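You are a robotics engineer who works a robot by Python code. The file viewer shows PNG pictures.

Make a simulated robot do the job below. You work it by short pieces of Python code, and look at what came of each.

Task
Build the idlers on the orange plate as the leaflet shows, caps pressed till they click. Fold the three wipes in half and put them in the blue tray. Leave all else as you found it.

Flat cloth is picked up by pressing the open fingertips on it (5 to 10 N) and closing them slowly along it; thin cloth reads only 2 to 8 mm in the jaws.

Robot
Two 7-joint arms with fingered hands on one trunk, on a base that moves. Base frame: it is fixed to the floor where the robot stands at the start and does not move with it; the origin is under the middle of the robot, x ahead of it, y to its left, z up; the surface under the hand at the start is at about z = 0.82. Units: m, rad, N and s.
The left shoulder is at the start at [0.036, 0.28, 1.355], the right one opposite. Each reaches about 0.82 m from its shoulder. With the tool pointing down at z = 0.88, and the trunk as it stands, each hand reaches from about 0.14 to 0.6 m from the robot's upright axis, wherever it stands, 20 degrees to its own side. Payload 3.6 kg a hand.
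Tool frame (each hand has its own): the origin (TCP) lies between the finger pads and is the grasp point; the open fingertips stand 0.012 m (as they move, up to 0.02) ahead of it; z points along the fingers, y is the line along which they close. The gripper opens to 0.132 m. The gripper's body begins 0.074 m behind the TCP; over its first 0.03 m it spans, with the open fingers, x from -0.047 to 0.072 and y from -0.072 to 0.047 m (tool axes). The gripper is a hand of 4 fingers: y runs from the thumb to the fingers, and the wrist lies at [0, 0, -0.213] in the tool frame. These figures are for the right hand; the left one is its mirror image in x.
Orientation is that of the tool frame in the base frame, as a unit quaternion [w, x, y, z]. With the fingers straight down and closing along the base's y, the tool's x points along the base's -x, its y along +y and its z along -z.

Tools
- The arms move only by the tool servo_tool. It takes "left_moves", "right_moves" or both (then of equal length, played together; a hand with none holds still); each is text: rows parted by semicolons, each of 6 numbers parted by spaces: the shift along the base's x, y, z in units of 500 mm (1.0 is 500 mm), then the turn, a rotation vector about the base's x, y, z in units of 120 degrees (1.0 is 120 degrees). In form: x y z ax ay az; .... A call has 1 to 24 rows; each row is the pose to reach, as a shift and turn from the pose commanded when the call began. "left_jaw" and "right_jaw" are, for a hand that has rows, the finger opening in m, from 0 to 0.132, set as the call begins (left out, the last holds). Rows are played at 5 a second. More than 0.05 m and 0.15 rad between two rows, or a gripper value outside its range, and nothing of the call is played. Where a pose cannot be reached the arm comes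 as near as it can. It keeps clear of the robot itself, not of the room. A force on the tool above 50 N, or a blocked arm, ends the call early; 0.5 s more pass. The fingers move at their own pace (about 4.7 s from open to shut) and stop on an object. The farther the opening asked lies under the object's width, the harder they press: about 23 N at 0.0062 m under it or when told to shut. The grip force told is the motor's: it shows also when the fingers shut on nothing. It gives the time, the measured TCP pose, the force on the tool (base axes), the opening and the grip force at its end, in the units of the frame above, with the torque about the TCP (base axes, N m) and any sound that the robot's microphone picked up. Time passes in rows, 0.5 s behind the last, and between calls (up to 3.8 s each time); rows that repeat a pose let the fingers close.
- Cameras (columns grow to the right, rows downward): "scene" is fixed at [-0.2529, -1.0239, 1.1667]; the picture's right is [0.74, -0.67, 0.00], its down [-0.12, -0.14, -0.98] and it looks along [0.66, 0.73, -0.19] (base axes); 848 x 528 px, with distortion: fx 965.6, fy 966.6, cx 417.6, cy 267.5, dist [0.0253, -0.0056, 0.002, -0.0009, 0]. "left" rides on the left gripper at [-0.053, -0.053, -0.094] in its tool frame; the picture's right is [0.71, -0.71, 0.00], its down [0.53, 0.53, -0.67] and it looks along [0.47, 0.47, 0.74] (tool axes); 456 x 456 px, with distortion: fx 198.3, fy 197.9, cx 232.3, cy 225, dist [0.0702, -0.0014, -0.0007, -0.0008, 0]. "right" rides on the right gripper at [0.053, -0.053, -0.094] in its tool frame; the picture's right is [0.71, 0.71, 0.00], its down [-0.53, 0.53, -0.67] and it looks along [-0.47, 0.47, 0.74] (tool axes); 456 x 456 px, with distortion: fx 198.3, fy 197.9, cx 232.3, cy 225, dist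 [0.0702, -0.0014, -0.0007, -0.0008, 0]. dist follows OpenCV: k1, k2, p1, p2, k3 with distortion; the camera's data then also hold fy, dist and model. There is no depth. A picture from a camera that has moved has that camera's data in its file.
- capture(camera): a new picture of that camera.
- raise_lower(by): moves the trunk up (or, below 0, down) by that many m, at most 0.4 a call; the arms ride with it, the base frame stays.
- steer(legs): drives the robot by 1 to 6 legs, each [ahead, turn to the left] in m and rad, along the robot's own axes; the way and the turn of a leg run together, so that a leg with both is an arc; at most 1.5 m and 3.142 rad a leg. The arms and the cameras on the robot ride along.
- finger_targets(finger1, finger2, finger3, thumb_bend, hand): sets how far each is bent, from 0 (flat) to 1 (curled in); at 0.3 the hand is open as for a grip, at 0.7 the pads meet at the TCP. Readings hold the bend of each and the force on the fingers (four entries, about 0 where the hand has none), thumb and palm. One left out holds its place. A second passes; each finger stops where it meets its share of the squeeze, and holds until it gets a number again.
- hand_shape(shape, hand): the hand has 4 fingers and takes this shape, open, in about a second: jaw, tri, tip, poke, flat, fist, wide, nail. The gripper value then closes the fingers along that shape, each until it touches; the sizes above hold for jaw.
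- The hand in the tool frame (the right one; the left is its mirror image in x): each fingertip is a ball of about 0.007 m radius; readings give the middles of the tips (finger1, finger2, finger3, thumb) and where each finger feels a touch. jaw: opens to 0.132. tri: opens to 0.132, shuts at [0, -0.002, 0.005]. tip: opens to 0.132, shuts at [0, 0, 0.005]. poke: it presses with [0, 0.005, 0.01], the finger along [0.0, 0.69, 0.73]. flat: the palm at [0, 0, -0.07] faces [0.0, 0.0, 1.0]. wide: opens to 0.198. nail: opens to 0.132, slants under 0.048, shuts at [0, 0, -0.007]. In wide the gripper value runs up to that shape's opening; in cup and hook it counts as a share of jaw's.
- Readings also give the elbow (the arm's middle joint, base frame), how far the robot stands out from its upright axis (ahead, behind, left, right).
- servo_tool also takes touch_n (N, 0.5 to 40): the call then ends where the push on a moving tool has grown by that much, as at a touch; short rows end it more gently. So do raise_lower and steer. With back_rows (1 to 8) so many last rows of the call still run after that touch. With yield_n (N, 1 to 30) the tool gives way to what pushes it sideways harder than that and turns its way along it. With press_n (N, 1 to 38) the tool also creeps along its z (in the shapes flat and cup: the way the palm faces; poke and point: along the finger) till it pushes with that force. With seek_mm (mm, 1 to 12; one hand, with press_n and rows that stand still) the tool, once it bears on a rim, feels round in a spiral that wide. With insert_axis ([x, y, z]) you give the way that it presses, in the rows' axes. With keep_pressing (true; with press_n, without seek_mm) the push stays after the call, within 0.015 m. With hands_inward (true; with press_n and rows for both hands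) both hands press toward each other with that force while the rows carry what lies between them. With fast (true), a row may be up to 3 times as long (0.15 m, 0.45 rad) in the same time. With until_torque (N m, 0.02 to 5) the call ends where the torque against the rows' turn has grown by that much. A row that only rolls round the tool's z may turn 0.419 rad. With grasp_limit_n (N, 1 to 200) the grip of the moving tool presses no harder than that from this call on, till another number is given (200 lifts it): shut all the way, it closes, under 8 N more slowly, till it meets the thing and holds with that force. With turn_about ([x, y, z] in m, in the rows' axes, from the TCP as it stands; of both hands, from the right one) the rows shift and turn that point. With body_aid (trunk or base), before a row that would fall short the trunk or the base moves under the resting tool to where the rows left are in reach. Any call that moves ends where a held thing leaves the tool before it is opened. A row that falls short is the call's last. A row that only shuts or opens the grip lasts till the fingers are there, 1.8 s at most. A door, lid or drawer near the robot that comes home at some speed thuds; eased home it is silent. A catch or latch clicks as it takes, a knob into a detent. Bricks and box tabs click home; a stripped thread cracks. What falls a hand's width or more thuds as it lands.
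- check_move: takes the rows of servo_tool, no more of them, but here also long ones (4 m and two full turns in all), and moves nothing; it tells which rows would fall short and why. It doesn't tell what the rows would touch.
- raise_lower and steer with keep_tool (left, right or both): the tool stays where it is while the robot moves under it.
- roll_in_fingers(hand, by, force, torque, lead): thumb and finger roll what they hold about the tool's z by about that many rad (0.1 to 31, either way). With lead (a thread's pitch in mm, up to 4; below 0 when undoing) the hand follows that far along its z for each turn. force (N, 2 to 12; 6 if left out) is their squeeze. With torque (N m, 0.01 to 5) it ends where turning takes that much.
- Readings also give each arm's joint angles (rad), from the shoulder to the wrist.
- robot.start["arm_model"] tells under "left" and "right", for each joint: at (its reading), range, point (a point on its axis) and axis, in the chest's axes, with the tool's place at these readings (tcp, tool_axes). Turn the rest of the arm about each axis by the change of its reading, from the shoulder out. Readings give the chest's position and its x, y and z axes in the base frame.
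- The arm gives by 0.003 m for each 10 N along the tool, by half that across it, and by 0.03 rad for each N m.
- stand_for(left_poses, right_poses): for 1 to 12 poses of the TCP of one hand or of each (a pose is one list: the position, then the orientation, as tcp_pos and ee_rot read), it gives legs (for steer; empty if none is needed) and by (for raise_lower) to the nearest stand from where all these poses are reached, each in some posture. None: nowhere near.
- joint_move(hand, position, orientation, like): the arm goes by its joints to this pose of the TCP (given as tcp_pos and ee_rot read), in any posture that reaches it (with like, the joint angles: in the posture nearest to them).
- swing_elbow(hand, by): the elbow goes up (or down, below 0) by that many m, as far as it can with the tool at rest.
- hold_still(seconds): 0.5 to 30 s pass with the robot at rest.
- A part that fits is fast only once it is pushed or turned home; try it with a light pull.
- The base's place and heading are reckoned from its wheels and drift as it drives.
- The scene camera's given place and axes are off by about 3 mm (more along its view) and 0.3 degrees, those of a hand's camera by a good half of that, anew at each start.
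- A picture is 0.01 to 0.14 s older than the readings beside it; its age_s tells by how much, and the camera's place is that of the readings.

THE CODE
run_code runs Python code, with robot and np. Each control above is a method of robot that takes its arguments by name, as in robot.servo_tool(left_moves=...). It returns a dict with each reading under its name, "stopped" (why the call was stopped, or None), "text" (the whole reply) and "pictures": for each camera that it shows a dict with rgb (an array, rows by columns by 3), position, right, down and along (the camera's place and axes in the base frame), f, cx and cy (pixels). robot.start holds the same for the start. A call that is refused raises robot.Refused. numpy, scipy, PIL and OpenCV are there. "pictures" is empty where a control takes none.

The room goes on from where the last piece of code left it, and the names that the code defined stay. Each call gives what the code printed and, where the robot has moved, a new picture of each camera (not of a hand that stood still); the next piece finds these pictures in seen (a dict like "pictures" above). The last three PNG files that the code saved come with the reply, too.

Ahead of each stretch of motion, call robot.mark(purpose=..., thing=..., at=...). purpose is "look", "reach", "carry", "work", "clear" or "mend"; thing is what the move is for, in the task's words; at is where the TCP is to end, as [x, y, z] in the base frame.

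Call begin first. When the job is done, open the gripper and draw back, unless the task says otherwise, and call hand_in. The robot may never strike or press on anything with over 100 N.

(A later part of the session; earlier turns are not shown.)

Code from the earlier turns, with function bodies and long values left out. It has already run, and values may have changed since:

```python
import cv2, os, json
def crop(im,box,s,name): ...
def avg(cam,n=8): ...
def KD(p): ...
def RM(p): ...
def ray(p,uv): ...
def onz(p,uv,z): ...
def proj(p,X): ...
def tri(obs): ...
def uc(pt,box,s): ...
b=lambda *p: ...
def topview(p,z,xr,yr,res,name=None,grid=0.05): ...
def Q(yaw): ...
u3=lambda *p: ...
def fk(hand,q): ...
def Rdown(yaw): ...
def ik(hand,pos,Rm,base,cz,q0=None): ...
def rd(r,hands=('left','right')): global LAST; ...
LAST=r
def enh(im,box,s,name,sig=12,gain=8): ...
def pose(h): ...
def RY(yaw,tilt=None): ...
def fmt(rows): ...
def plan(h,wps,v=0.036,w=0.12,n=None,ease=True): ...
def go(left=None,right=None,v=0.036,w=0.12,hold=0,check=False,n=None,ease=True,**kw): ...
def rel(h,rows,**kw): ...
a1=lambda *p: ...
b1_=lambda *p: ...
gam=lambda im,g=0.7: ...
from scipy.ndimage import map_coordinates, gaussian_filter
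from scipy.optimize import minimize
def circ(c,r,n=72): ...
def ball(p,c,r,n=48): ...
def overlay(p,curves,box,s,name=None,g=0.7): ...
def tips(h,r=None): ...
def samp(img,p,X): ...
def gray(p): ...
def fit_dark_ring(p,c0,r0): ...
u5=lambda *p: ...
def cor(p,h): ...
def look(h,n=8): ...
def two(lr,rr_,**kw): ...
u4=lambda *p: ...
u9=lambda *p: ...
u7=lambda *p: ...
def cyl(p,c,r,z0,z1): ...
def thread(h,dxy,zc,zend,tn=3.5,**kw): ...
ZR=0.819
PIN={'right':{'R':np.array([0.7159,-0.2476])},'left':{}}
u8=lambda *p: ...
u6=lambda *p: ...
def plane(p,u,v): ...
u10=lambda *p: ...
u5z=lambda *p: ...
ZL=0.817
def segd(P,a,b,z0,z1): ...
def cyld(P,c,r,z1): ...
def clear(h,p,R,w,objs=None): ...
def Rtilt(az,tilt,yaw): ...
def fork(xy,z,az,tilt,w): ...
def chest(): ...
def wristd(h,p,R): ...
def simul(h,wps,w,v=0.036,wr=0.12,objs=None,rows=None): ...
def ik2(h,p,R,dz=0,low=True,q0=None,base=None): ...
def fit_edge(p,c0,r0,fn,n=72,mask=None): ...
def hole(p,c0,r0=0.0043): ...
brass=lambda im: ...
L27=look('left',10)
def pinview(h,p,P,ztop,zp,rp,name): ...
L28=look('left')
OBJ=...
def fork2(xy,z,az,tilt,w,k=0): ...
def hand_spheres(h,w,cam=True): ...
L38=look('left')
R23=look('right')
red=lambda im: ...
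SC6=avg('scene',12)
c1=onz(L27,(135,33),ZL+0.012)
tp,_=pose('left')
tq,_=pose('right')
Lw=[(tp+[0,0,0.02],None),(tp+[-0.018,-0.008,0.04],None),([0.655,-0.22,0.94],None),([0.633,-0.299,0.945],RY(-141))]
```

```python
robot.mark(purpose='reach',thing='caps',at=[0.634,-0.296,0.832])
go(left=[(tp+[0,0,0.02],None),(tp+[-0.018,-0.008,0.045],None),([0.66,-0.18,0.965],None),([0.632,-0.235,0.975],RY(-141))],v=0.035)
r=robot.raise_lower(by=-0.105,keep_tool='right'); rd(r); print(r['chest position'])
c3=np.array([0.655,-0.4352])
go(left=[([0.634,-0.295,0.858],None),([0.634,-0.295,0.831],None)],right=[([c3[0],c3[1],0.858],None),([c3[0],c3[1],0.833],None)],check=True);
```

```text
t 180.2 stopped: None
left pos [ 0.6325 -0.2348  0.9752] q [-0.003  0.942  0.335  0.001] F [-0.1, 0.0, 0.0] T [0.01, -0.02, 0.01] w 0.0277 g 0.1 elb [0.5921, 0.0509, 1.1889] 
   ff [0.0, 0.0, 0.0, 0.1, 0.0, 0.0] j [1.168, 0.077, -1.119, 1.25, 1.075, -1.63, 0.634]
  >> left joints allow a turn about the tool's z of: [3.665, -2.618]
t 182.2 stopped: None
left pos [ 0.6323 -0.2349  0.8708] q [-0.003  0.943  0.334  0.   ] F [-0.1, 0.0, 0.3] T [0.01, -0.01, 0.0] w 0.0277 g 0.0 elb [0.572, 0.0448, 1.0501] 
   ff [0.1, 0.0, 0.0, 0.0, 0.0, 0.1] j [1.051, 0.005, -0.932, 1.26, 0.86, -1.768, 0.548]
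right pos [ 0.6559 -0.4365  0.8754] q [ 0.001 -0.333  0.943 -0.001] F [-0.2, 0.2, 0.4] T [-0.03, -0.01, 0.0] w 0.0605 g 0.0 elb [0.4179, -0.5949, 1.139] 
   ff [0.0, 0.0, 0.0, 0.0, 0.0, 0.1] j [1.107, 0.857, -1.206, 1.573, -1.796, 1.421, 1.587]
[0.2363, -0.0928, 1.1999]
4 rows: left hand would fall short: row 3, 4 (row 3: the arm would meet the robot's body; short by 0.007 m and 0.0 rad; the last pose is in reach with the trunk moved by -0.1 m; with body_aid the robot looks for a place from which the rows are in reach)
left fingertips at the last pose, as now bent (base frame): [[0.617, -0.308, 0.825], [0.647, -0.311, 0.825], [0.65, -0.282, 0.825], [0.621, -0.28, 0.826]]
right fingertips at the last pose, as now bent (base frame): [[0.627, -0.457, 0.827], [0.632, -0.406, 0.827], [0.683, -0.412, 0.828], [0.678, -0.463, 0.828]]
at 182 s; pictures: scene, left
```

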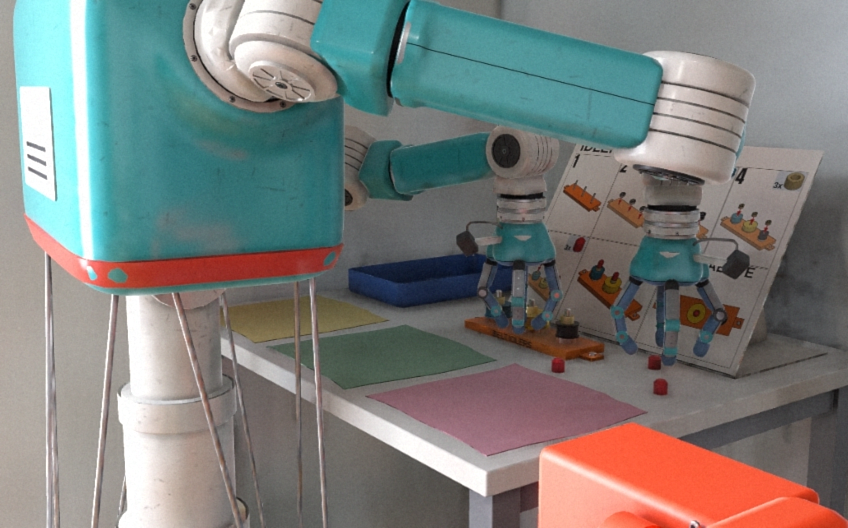

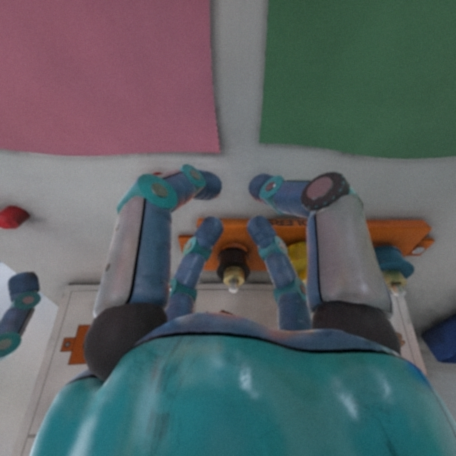

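```python
R24=look('right')
def capfit(p,c0,zt):
    "centre of a cap standing on z=zt, from its red silhouette"
    g=gaussian_filter(red(p['rgb'].astype(float)),0.7)
    def sil(c,dr):
        P=np.vstack([circ([c[0],c[1],zt],0.0078+dr,40),circ([c[0],c[1],zt+0.0125],0.0078+dr,40),circ([c[0],c[1],zt+0.0165],0.0048+dr,40)])
        uv=proj(p,P); hull=cv2.convexHull(uv.astype(np.float32))[:,0]; hull=np.vstack([hull,hull[:1]]); s=np.r_[0,np.cumsum(np.linalg.norm(np.diff(hull,axis=0),axis=1))]; t=np.linspace(0,s[-1],80,endpoint=False)
        return np.stack([np.interp(t,s,hull[:,0]),np.interp(t,s,hull[:,1])],1)
    def f(x):
        c=[c0[0]+x[0]*1e-3,c0[1]+x[1]*1e-3]; a_,b_=sil(c,-0.0006),sil(c,0.0006)
        return -(map_coordinates(g,a_.T[::-1],order=1).mean()-map_coordinates(g,b_.T[::-1],order=1).mean())
    s=minimize(f,[0,0],method='Nelder-Mead',options=dict(initial_simplex=np.r_[np.zeros((1,2)),np.eye(2)*1.0],xatol=0.02))
    return np.array([c0[0]+s.x[0]*1e-3,c0[1]+s.x[1]*1e-3]),-s.fun
def capcurves(c,zt): return [circ([c[0],c[1],zt],0.0078,30),circ([c[0],c[1],zt+0.0125],0.0078,30),circ([c[0],c[1],zt+0.0165],0.0048,20)]
cc,f=capfit(R24,[0.6555,-0.434],ZR); print(cc,f)
T=cc-[0.0001,0.0015]
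robot.mark(purpose='reach',thing='cap',at=[T[0],T[1],0.8335])
go(right=[([T[0],T[1],0.862],None),([T[0],T[1],0.8335],None)],n=7,right_jaw=0.028)
R25=look('right'); cc2,f=capfit(R25,cc,ZR); print(cc2,f)
overlay(R25,capcurves(cc2,ZR),(190,165,280,255),9,'R.png',0.6);
```

```text
[ 0.6548 -0.4328] 22.539692763880396
t 183.9 stopped: None
right pos [ 0.6546 -0.434   0.8329] q [ 0.    -0.333  0.943 -0.001] F [-0.4, 0.2, 0.7] T [-0.04, -0.04, 0.0] w 0.0274 g 0.1 elb [0.4179, -0.5871, 1.118] 
   ff [0.1, 0.1, 0.0, 0.1, 0.1, 0.0] j [1.054, 0.806, -1.239, 1.508, -1.85, 1.353, 1.571]
  >> right joints allow a turn about the tool's z of: [1.92, -4.538]
[ 0.6551 -0.433 ] 16.087381881977493
at 184 s; pictures: scene, right, R.png
```

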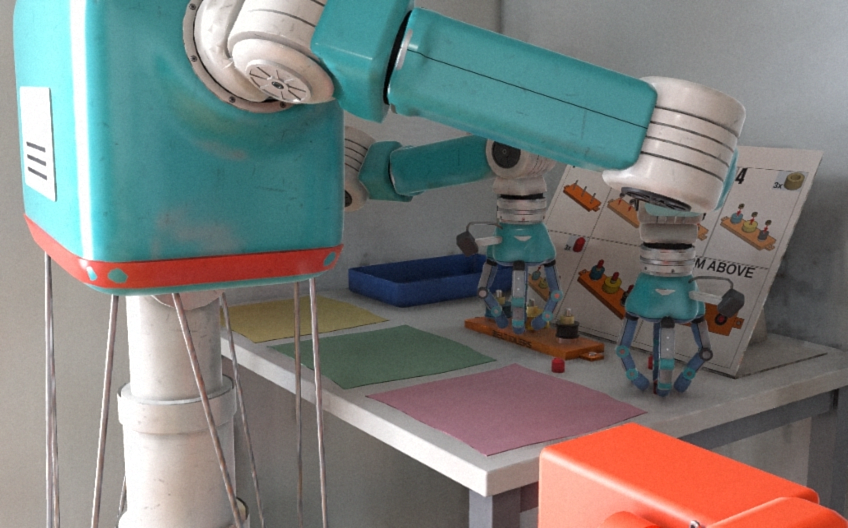

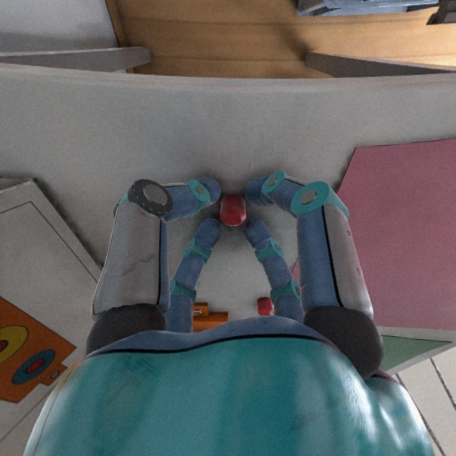

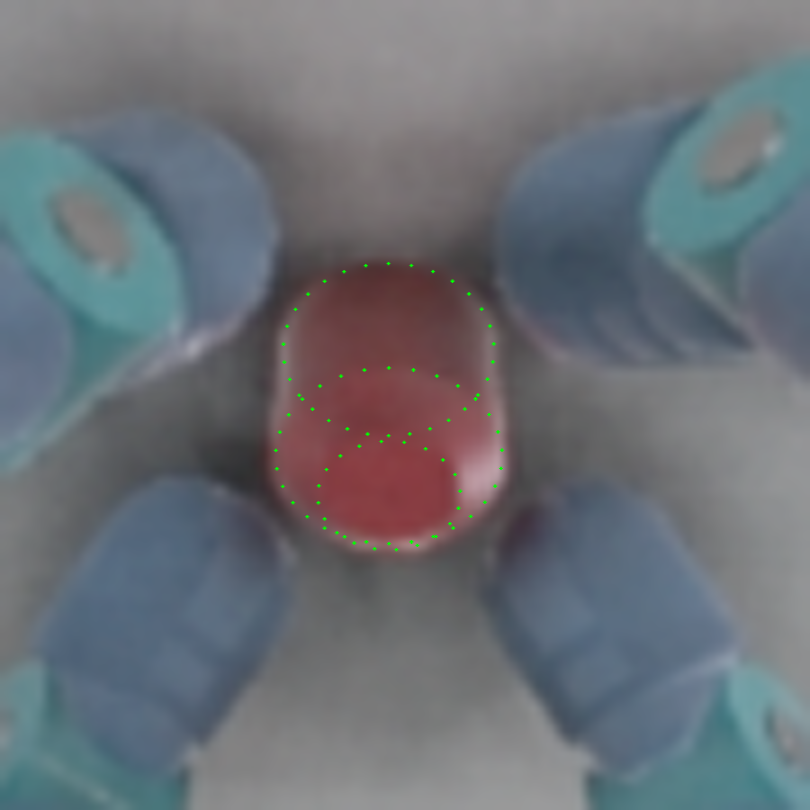

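```python
rel('right',[[0,0,0]]*2,right_jaw=0.0,grasp_limit_n=20); print(LAST.get('right_touch'))
tq,_=pose('right'); ZCAP_R=tq[2]-ZR
robot.mark(purpose='carry',thing='cap',at=[0.665,-0.465,0.89])
go(right=[(tq+[0,0,0.016],None),([0.665,-0.465,0.89],None)],v=0.02)
go(left=[([0.634,-0.295,0.858],None),([0.634,-0.295,0.831],None)],check=True);
R26=look('right'); tq,_=pose('right'); overlay(R26,capcurves(tq+[0.0002,0.0015,0],tq[2]-ZCAP_R),(190,165,280,255),9,'R.png',0.6);
```

```text
t 185.5 stopped: None
right pos [ 0.6546 -0.434   0.8332] q [ 0.    -0.333  0.943 -0.001] F [-0.2, 0.2, 0.6] T [-0.03, -0.03, 0.0] w 0.0094 g 19.8 elb [0.4179, -0.5871, 1.118] 
   ff [17.2, 21.6, 16.2, 0.1, 20.5, 0.1] j [1.054, 0.806, -1.239, 1.508, -1.85, 1.353, 1.571]
  >> right joints allow a turn about the tool's z of: [1.92, -4.538]
[[0.0073, 0.0012, 0.0042], [-0.0004, 0.0108, 0.0045], [-0.0087, 0.0015, 0.0047], [0.0002, -0.0049, 0.0056]]
t 187.0 stopped: None
right pos [ 0.6651 -0.465   0.8897] q [ 0.001 -0.333  0.943  0.   ] F [-0.4, 0.5, 0.5] T [-0.08, -0.04, 0.0] w 0.0086 g 19.7 elb [0.4129, -0.6029, 1.149] 
   ff [17.9, 20.6, 16.8, 0.0, 18.7, 0.1] j [1.121, 0.894, -1.183, 1.517, -1.758, 1.433, 1.494]
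  >> right joints allow a turn about the tool's z of: [1.571, -4.363]
4 rows: left hand would fall short: row 3, 4 (row 3: the arm would meet the robot's body; short by 0.007 m and 0.0 rad; the last pose is in reach with the trunk moved by -0.1 m; with body_aid the robot looks for a place from which the rows are in reach)
left fingertips at the last pose, as now bent (base frame): [[0.618, -0.308, 0.826], [0.647, -0.311, 0.826], [0.65, -0.282, 0.825], [0.621, -0.279, 0.826]]
at 187 s; pictures: scene, right, R.png
```

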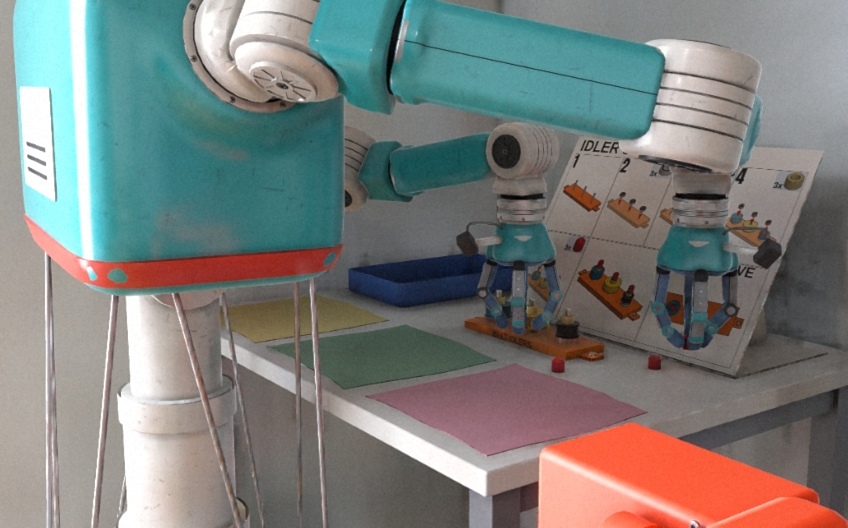

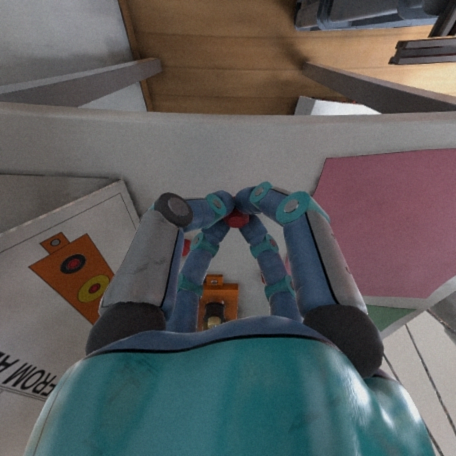

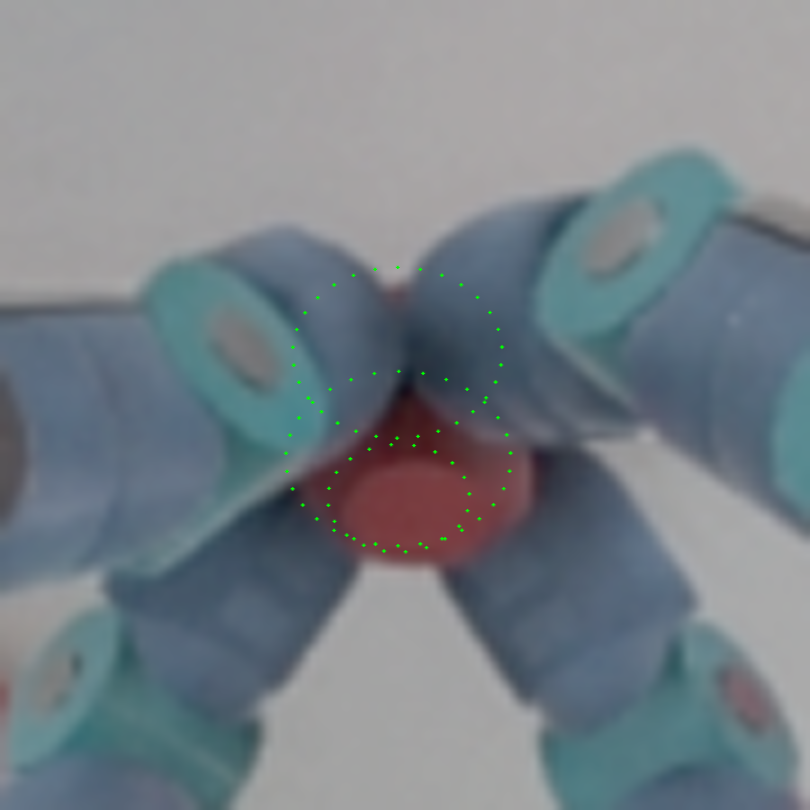

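```python
print(LAST.keys())
print(LAST['text'] if 'text' in LAST else '')
from PIL import Image
for c in ['scene','left','right']:
    p=robot.capture(camera=c)['pictures'][c]
    im=Image.fromarray(p['rgb'])
    if c!='scene': im=im.resize((912,912),Image.LANCZOS)
    im.save(f'{c}_now.png')
```

```text
dict_keys(['stopped', 'text', 't', 'left_tcp_pos', 'left_ee_rot', 'left_contact_force', 'left_wrist_torque', 'left_width', 'left_grip_force', 'left_shape', 'left_bend', 'left_finger forces', 'left_fingertips', 'left_joint angles', 'left_elbow', 'right_tcp_pos', 'right_ee_rot', 'right_contact_force', 'right_wrist_torque', 'right_width', 'right_grip_force', 'right_shape', 'right_bend', 'right_finger forces', 'right_fingertips', 'right_touch', 'right_joint angles', 'right_elbow', "right joints allow a turn about the tool's z of", 'trunk travel left (down, up)', 'robot x, y, heading', 'stands out', 'chest position', 'chest axes', 'pictures'])
t: 187.0
left_tcp_pos: [0.6322, -0.2351, 0.8707]
left_ee_rot: [-0.003, 0.943, 0.334, 0.001]
left_contact_force: [-0.2, 0.1, 0.3]
left_wrist_torque: [0.0, -0.02, 0.0]
left_width: 0.0277
left_grip_force: 0.1
left_shape: jaw
left_bend: [0.61, 0.62, 0.61, 0.62]
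left_finger forces: [0.1, 0.0, 0.0, 0.0, 0.0, 0.0]
left_fingertips: [[-0.0211, 0.0006, 0.0051], [-0.0008, 0.0211, 0.0049], [0.021, -0.0003, 0.0058], [-0.0005, -0.0195, 0.0048]]
left_joint angles: [1.052, 0.003, -0.934, 1.258, 0.859, -1.766, 0.548]
left_elbow: [0.572, 0.0448, 1.0501]
right_tcp_pos: [0.6651, -0.465, 0.8897]
right_ee_rot: [0.001, -0.333, 0.943, 0.0]
right_contact_force: [-0.4, 0.5, 0.5]
right_wrist_torque: [-0.08, -0.04, 0.0]
right_width: 0.0086
right_grip_force: 19.7
right_shape: jaw
right_bend: [0.68, 0.65, 0.68, 0.68]
right_finger forces: [17.9, 20.6, 16.8, 0.0, 18.7, 0.1]
right_fingertips: [[0.0111, 0.0, 0.0054], [-0.0003, 0.0142, 0.0054], [-0.0114, -0.0002, 0.0051], [-0.0001, -0.0082, 0.0051]]
right_touch: [[0.0074, 0.001, 0.0055], [0.0001, 0.0114, 0.0053], [-0.0084, 0.0005, 0.0048], [0.0003, -0.0049, 0.0043]]
right_joint angles: [1.121, 0.894, -1.183, 1.517, -1.758, 1.433, 1.494]
right_elbow: [0.4129, -0.6029, 1.149]
right joints allow a turn about the tool's z of: [1.571, -4.363]
trunk travel left (down, up): [-0.478, 0.198]
robot x, y, heading: [0.2307, -0.0914, -0.225]
stands out: [0.56, 0.26, 0.35, 0.52]
chest position: [0.2362, -0.0926, 1.2002]
chest axes: [[0.9741, -0.2256, -0.0152], [0.2256, 0.9742, 0.0001], [0.0148, -0.0035, 0.9999]]
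at 187 s; pictures: scene_now.png, left_now.png, right_now.png
```

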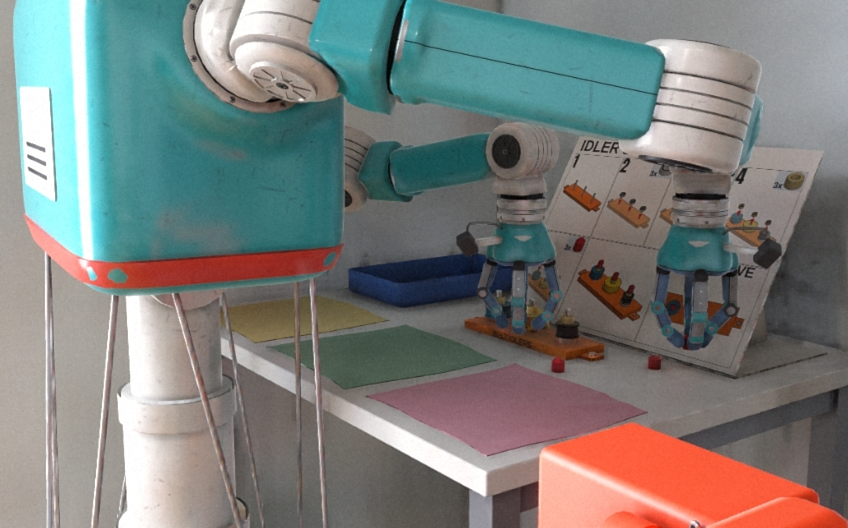

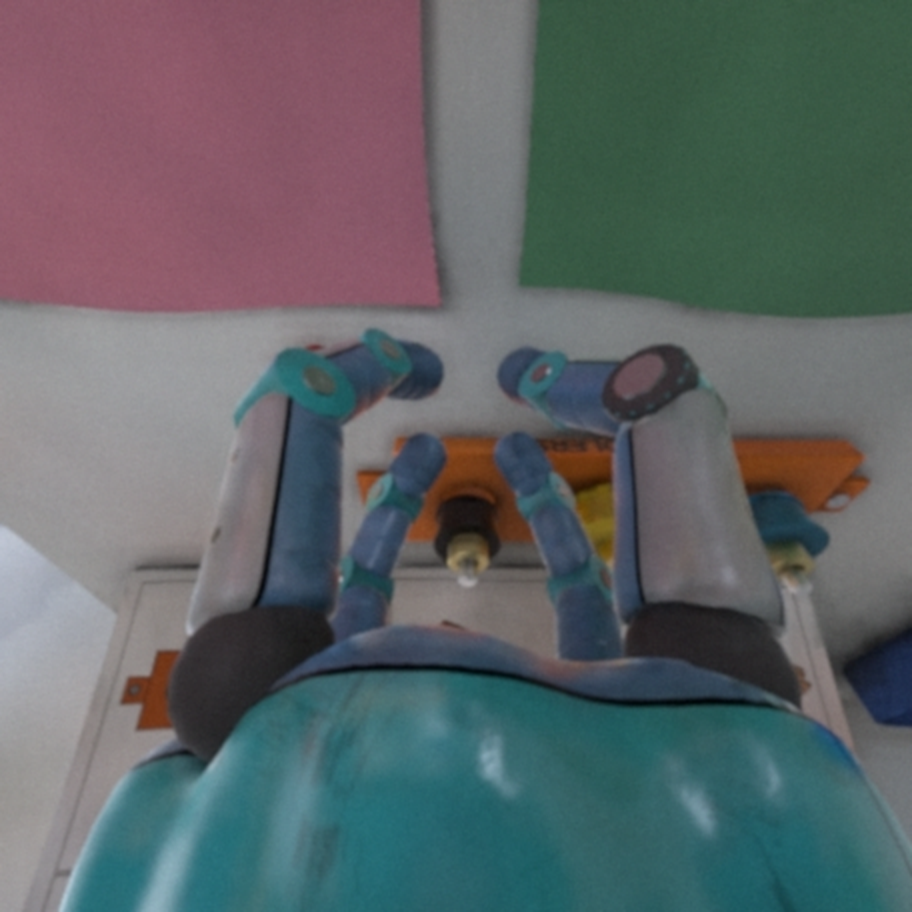

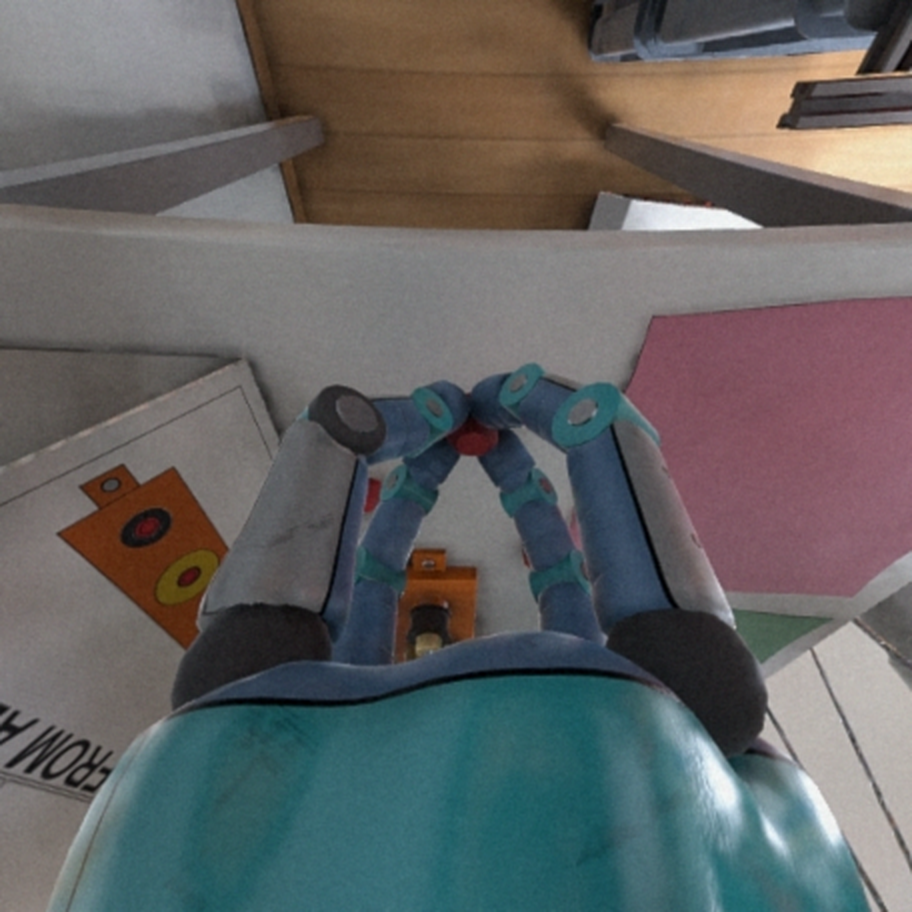

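```python
for tilt in (0,2,3,5):
    for az in (90,60):
        R=Rtilt(az,tilt,-141)
        print(tilt,az,end=' '); 
        go(left=[((0.6345,-0.285,0.868),R),((0.6345,-0.295,0.856),R),((0.6345,-0.295,0.831),R)],check=True)
```

```text
(left=None, right=None, v=0.036, w=0.12, hold=0, check=False, n=None, ease=True, **kw)
0 90 4 rows: left hand would fall short: row 4 (row 4: the arm would meet the robot's body; short by 0.019 m and 0.0 rad; the last pose is in reach with the trunk moved by -0.1 m; with body_aid the robot looks for a place from which the rows are in reach)
left fingertips at the last pose, as now bent (base frame): [[0.618, -0.308, 0.826], [0.648, -0.311, 0.826], [0.651, -0.282, 0.825], [0.622, -0.279, 0.826]]
0 60 4 rows: left hand would fall short: row 4 (row 4: the arm would meet the robot's body; short by 0.019 m and 0.0 rad; the last pose is in reach with the trunk moved by -0.1 m; with body_aid the robot looks for a place from which the rows are in reach)
left fingertips at the last pose, as now bent (base frame): [[0.618, -0.308, 0.826], [0.648, -0.311, 0.826], [0.651, -0.282, 0.825], [0.622, -0.279, 0.826]]
2 90 4 rows: every row is in reach
left fingertips at the last pose, as now bent (base frame): [[0.618, -0.308, 0.826], [0.648, -0.311, 0.826], [0.651, -0.282, 0.824], [0.622, -0.28, 0.825]]
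2 60 4 rows: every row is in reach
left fingertips at the last pose, as now bent (base frame): [[0.618, -0.308, 0.826], [0.648, -0.311, 0.826], [0.651, -0.282, 0.824], [0.622, -0.28, 0.825]]
3 90 4 rows: every row is in reach
left fingertips at the last pose, as now bent (base frame): [[0.618, -0.308, 0.826], [0.648, -0.311, 0.827], [0.651, -0.282, 0.824], [0.622, -0.28, 0.825]]
3 60 4 rows: every row is in reach
left fingertips at the last pose, as now bent (base frame): [[0.618, -0.308, 0.827], [0.647, -0.311, 0.826], [0.65, -0.282, 0.824], [0.622, -0.28, 0.825]]
5 90 4 rows: every row is in reach
left fingertips at the last pose, as now bent (base frame): [[0.618, -0.309, 0.827], [0.648, -0.312, 0.827], [0.651, -0.282, 0.823], [0.622, -0.28, 0.824]]
5 60 4 rows: every row is in reach
left fingertips at the last pose, as now bent (base frame): [[0.618, -0.308, 0.827], [0.647, -0.312, 0.826], [0.65, -0.282, 0.823], [0.622, -0.28, 0.825]]
at 187 s; pictures: scene
```

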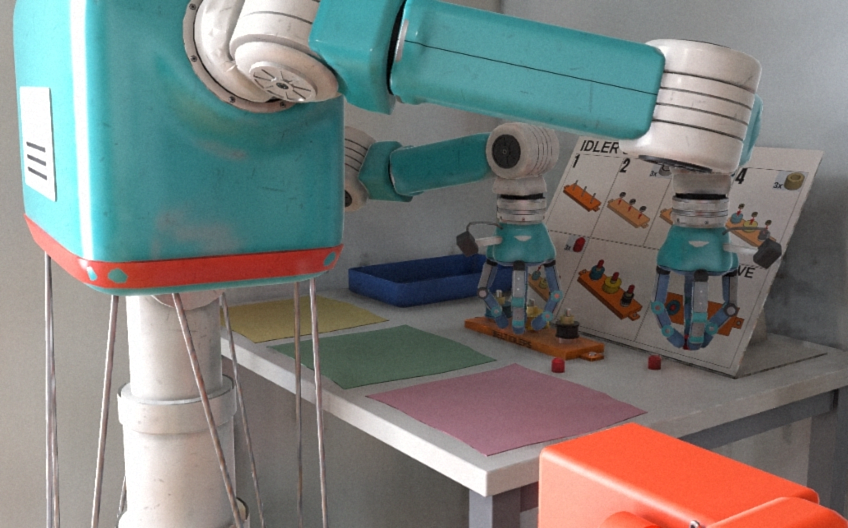

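```python
RLc=Rtilt(90,3,-141)
robot.mark(purpose='reach',thing='cap',at=[0.6345,-0.295,0.831])
r=go(left=[((0.634,-0.280,0.864),RLc),((0.6345,-0.295,0.853),RLc)],check=False)
p=look('left',8)
c,s=capfit(p,(0.6345,-0.295),ZL); print(c,s)
overlay(p,capcurves(c,ZL),(180,150,290,260),8,'o.png');
```

```text
t 188.6 stopped: None
left pos [ 0.6343 -0.2946  0.8531] q [ 0.024  0.942  0.334 -0.008] F [-0.2, 0.2, 0.4] T [-0.02, -0.03, 0.0] w 0.0277 g 0.2 elb [0.558, -0.0039, 1.0779] 
   ff [0.0, 0.0, 0.1, 0.0, 0.0, 0.1] j [1.178, -0.134, -1.009, 0.934, 0.935, -1.543, 0.499]
  >> left joints allow a turn about the tool's z of: [3.491, -0.175]
[ 0.6355 -0.2972] 21.45241906976921
at 189 s; pictures: scene, left, o.png
```

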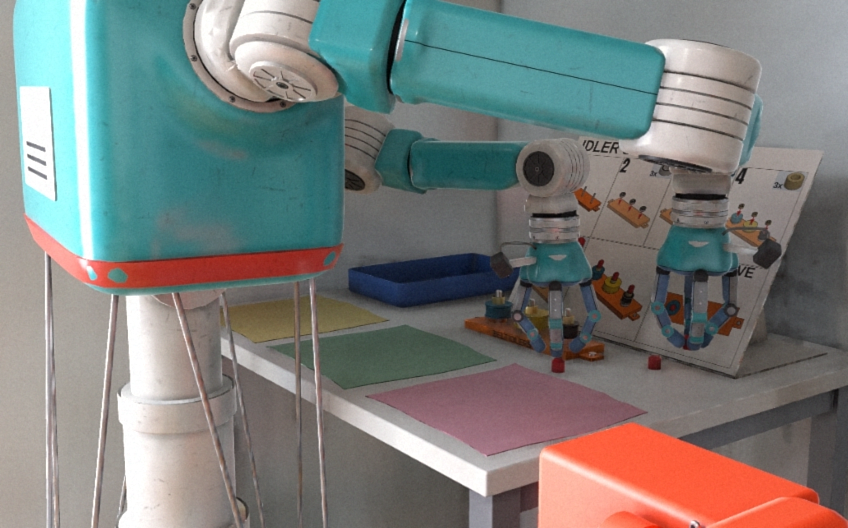

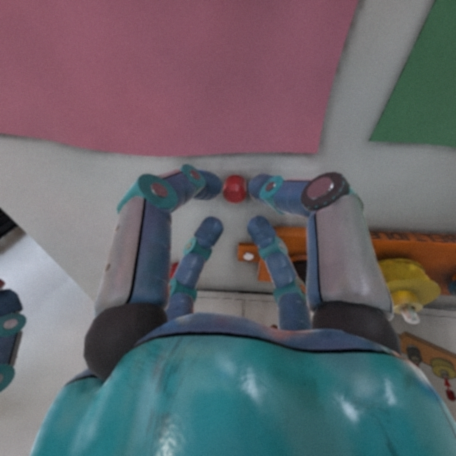

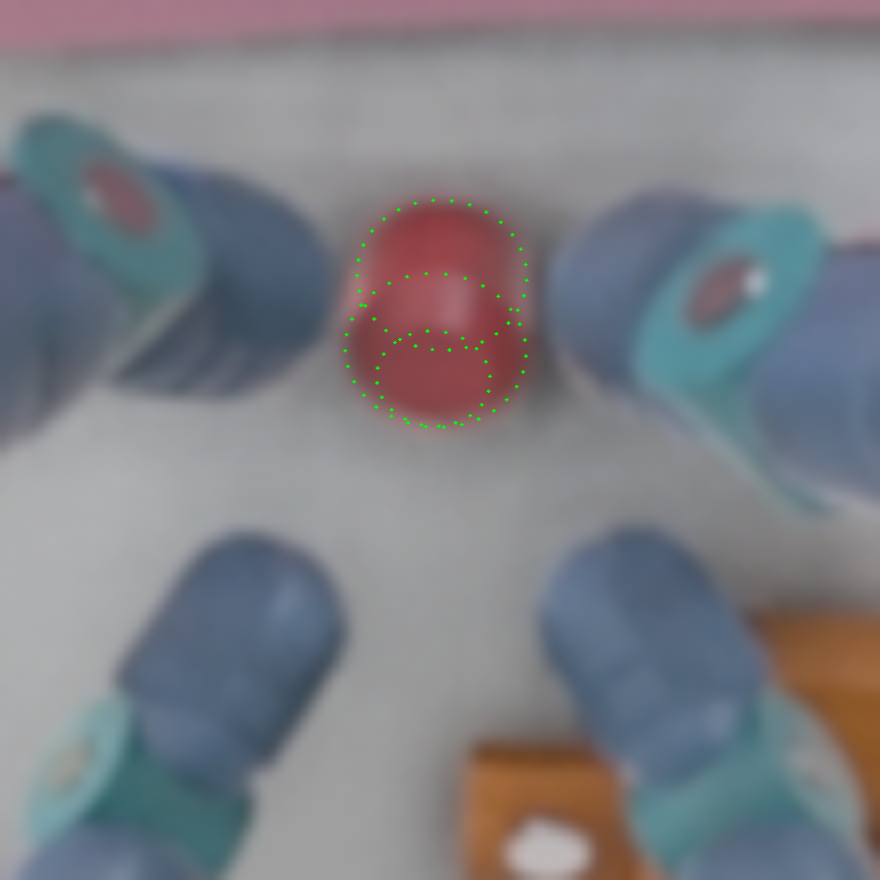

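```python
tgt=(0.635,-0.2961,0.8312)
ck=go(left=[(tgt,RLc)],v=0.008,check=True)
if 'every row' in ck['text']:
    robot.mark(purpose='reach',thing='cap',at=list(tgt))
    r=go(left=[((0.635,-0.2961,0.845),RLc),(tgt,RLc)],v=0.008,check=False)
    r=rel('left',[[0,0,0]]*2,left_jaw=0.0,grasp_limit_n=14)
    print(r.get('left_touch'),r['left_fingertips'])
```

```text
5 rows: every row is in reach
left fingertips at the last pose, as now bent (base frame): [[0.619, -0.31, 0.826], [0.648, -0.313, 0.827], [0.651, -0.284, 0.824], [0.622, -0.281, 0.825]]
t 190.1 stopped: None
left pos [ 0.6346 -0.2958  0.8311] q [ 0.025  0.942  0.334 -0.008] F [-0.4, 0.0, 0.2] T [0.0, -0.03, 0.0] w 0.0277 g 0.1 elb [0.558, -0.0082, 1.0819] 
   ff [0.0, 0.0, 0.1, 0.0, 0.0, 0.0] j [1.204, -0.136, -1.115, 0.867, 1.023, -1.447, 0.501]
  >> left joints allow a turn about the tool's z of: [3.491, 0.0]
t 191.8 stopped: None
left pos [ 0.6345 -0.2959  0.831 ] q [ 0.025  0.942  0.335 -0.008] F [-0.3, 0.0, 0.2] T [0.01, -0.04, 0.0] w 0.0104 g 14.2 elb [0.558, -0.0082, 1.0819] 
   ff [12.9, 12.8, 12.8, 0.2, 13.4, 0.0] j [1.203, -0.136, -1.115, 0.869, 1.023, -1.447, 0.501]
  >> left joints allow a turn about the tool's z of: [3.491, 0.0]
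[[-0.0085, 0.0005, 0.0039], [-0.0002, 0.0083, 0.004], [0.0082, 0.0001, 0.0053], [0.0001, -0.0075, 0.0037]] [[-0.0127, 0.0004, 0.005], [0.0006, 0.0128, 0.0045], [0.0115, 0.0002, 0.0047], [-0.0005, -0.0096, 0.005]]
at 192 s; pictures: scene, left
```

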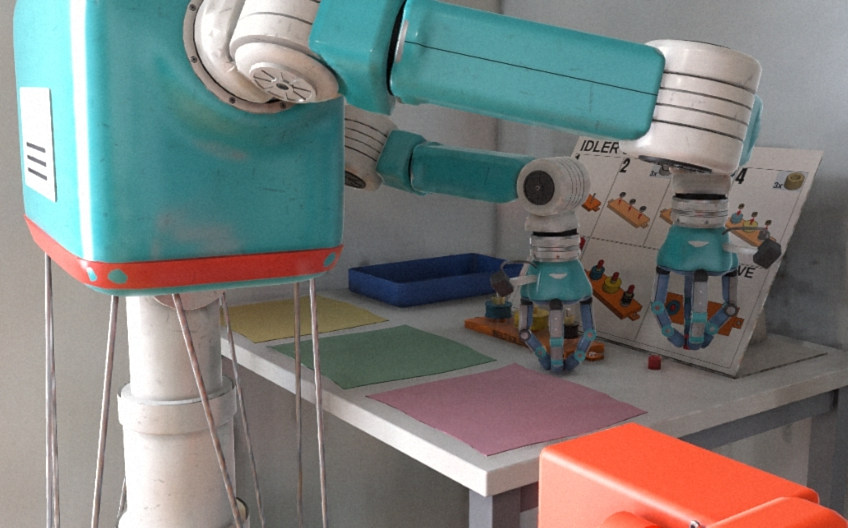

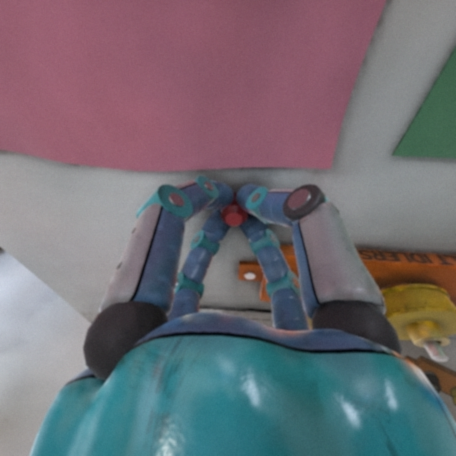

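```python
print(OBJ); print(PIN)
wp=[((0.637,-0.292,0.850),RLc),((0.665,-0.22,0.897),RLc),((0.712,-0.105,0.899),RLc)]
simul('left',wp,0.01)
go(left=wp,check=True)
for P in [(0.712,-0.105,0.899),(0.731,-0.1043,0.88)]:
    print(ik2('left',P,RLc,low=True), ik2('left',P,RLc,low=False))
```

```text
{'teal': ((0.731, -0.105), 0.02, 0.873), 'yel': ((0.723, -0.175), 0.025, 0.873), 'sp2': ((0.6715, 0.069), 0.009, 0.827)}
{'right': {'R': array([ 0.7159, -0.2476]), 'M': array([ 0.7252, -0.179 ])}, 'left': {'L': array([ 0.731 , -0.1043]), 'R': array([ 0.7145, -0.2437]), 'M': array([ 0.7226, -0.174 ])}}
9 rows {'leaf': (96, 4), 'tray': (164, 4), 'table': (19, 3), 'wall': (356, 6), 'teal': (14, 2), 'yel': (14, 2), 'sp2': (158, 4)} d max 0.566 elbow y bound 0.205
9 rows: every row is in reach
left fingertips at the last pose, as now bent (base frame): [[0.703, -0.113, 0.894], [0.721, -0.116, 0.894], [0.721, -0.099, 0.893], [0.706, -0.098, 0.893]]
{'err': 0.0, 'el': array([0.562, 0.127, 1.   ]), 'd': 0.474, 'q': array([ 0.8 ,  0.17, -0.49,  1.53,  0.63, -2.01,  0.16])} {'err': 0.0, 'el': array([0.622, 0.18 , 1.086]), 'd': 0.472, 'q': array([ 1.06,  0.49, -0.98,  1.54,  1.15, -1.65,  0.46])}
{'err': 0.0, 'el': array([0.54 , 0.096, 0.985]), 'd': 0.494, 'q': array([ 0.75,  0.03, -0.31,  1.42,  0.37, -2.01, -0.06])} {'err': 0.0, 'el': array([0.621, 0.174, 1.083]), 'd': 0.491, 'q': array([ 1.06,  0.47, -1.  ,  1.43,  1.13, -1.6 ,  0.38])}
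at 192 s; pictures: scene
```

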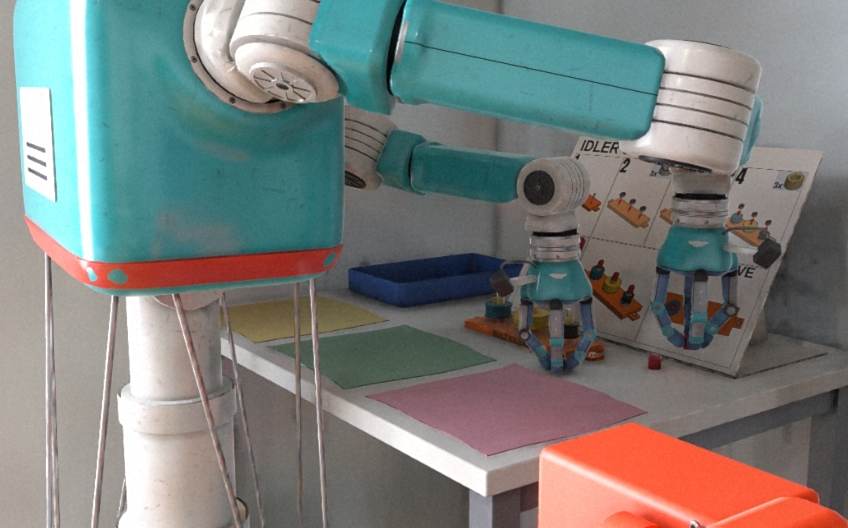

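```python
wp=[((0.636,-0.294,0.848),RLc),((0.660,-0.23,0.895),RLc),((0.708,-0.103,0.899),RLc)]
robot.mark(purpose='carry',thing='cap',at=[0.731,-0.1043,0.879])
r=go(left=wp,check=False)
print(r.get('left_touch'))
p=look('left',10)
c=PIN['left']['L']+[0.0005,-0.0009]
tp,_=pose('left')
overlay(p,cyl(p,c,0.004,0.864,0.873)+[circ([c[0],c[1],0.864],0.008,24)]+capcurves(tp[:2]+[0.0005,-0.0011],tp[2]-0.0142),(180,175,290,285),8,'o.png');
overlay(p,[],(180,175,290,285),8,'o2.png');
```

```text
t 194.1 stopped: None
left pos [ 0.708  -0.1031  0.8984] q [ 0.025  0.942  0.335 -0.01 ] F [0.1, 0.0, 0.0] T [-0.01, 0.01, 0.0] w 0.0104 g 13.6 elb [0.6211, 0.183, 1.084] 
   ff [12.9, 12.9, 12.8, 0.1, 13.5, 0.1] j [1.051, 0.492, -0.974, 1.567, 1.141, -1.662, 0.471]
  >> left joints allow a turn about the tool's z of: [3.491, -2.793]
[[-0.0077, -0.0002, 0.0045], [0.0002, 0.0088, 0.0046], [0.0079, -0.0002, 0.0053], [0.0003, -0.0065, 0.0043]]
at 194 s; pictures: scene, left, o.png, o2.png
```

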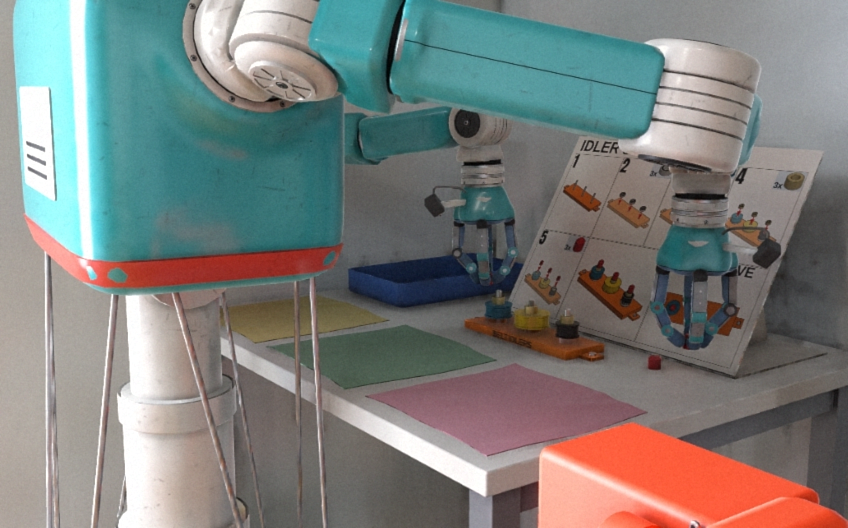

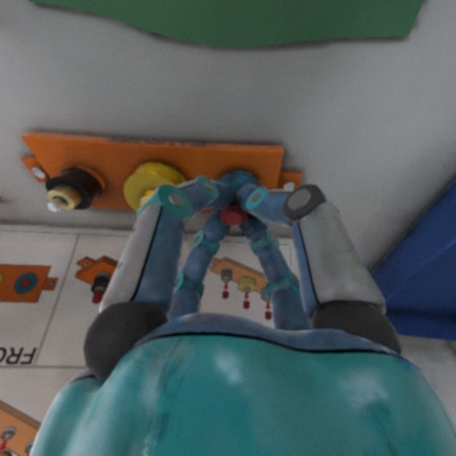

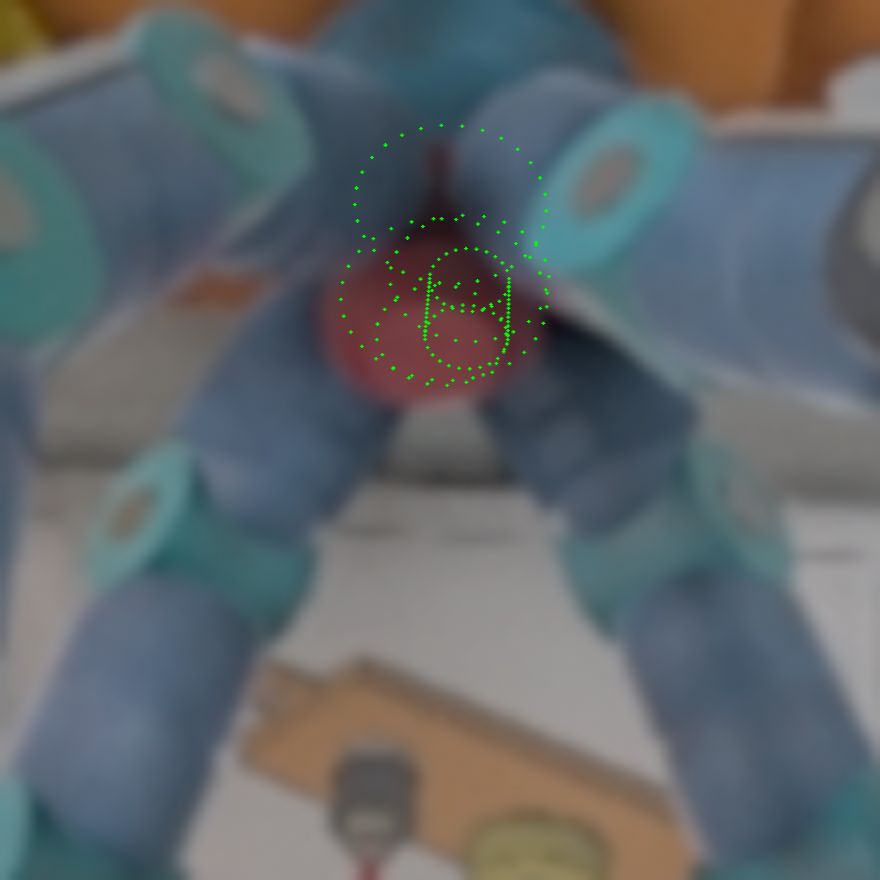

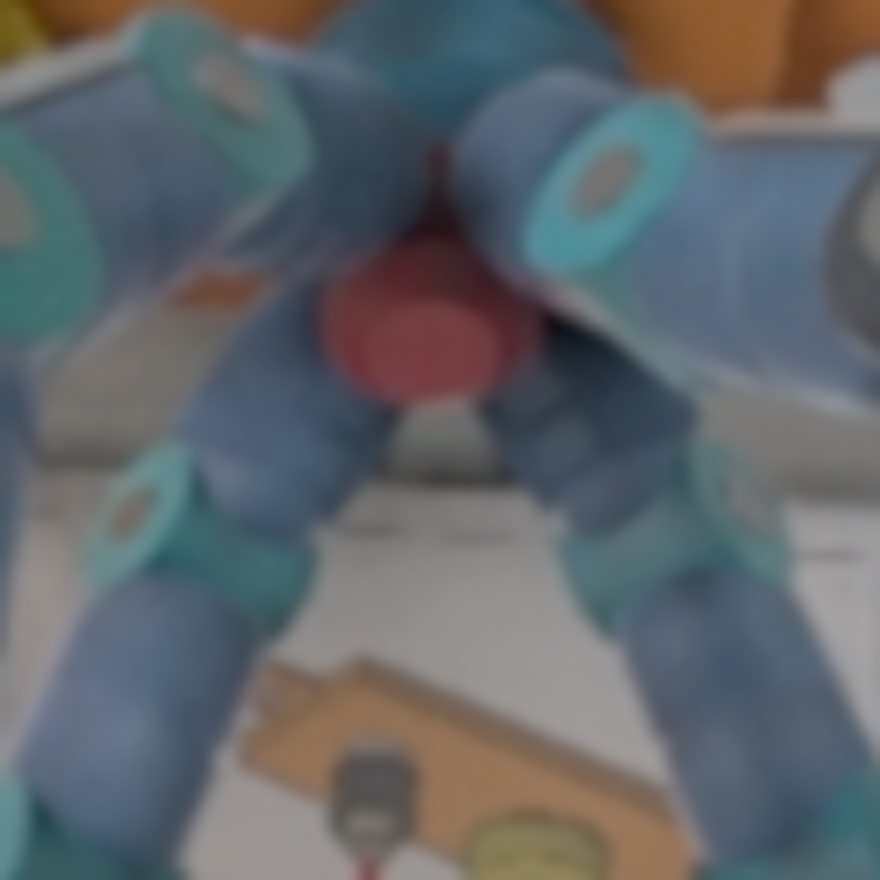

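```python
cs=[]
for k in 'RM':
    c=PIN['left'][k]+[0.0005,-0.0009]
    cs+=cyl(p,c,0.004,0.864,0.873)+[circ([c[0],c[1],0.864],0.008,24)]
c=PIN['left']['L']+[0.0005,-0.0009]
cs+=[circ([c[0],c[1],0.8543],0.0185,50),circ([c[0],c[1],0.836],0.0185,50)]
overlay(p,cs,(30,150,170,230),7,'o.png',g=0.6);
overlay(p,cs,(195,155,275,215),11,'o2.png',g=0.5);
q=avg('scene',6)
Image.fromarray(cv2.resize(gam(q['rgb'],0.7)[255:345,455:595],None,fx=7,fy=7,interpolation=cv2.INTER_CUBIC)).save('o3.png')
```

```text
at 194 s; pictures: o.png, o2.png, o3.png
```

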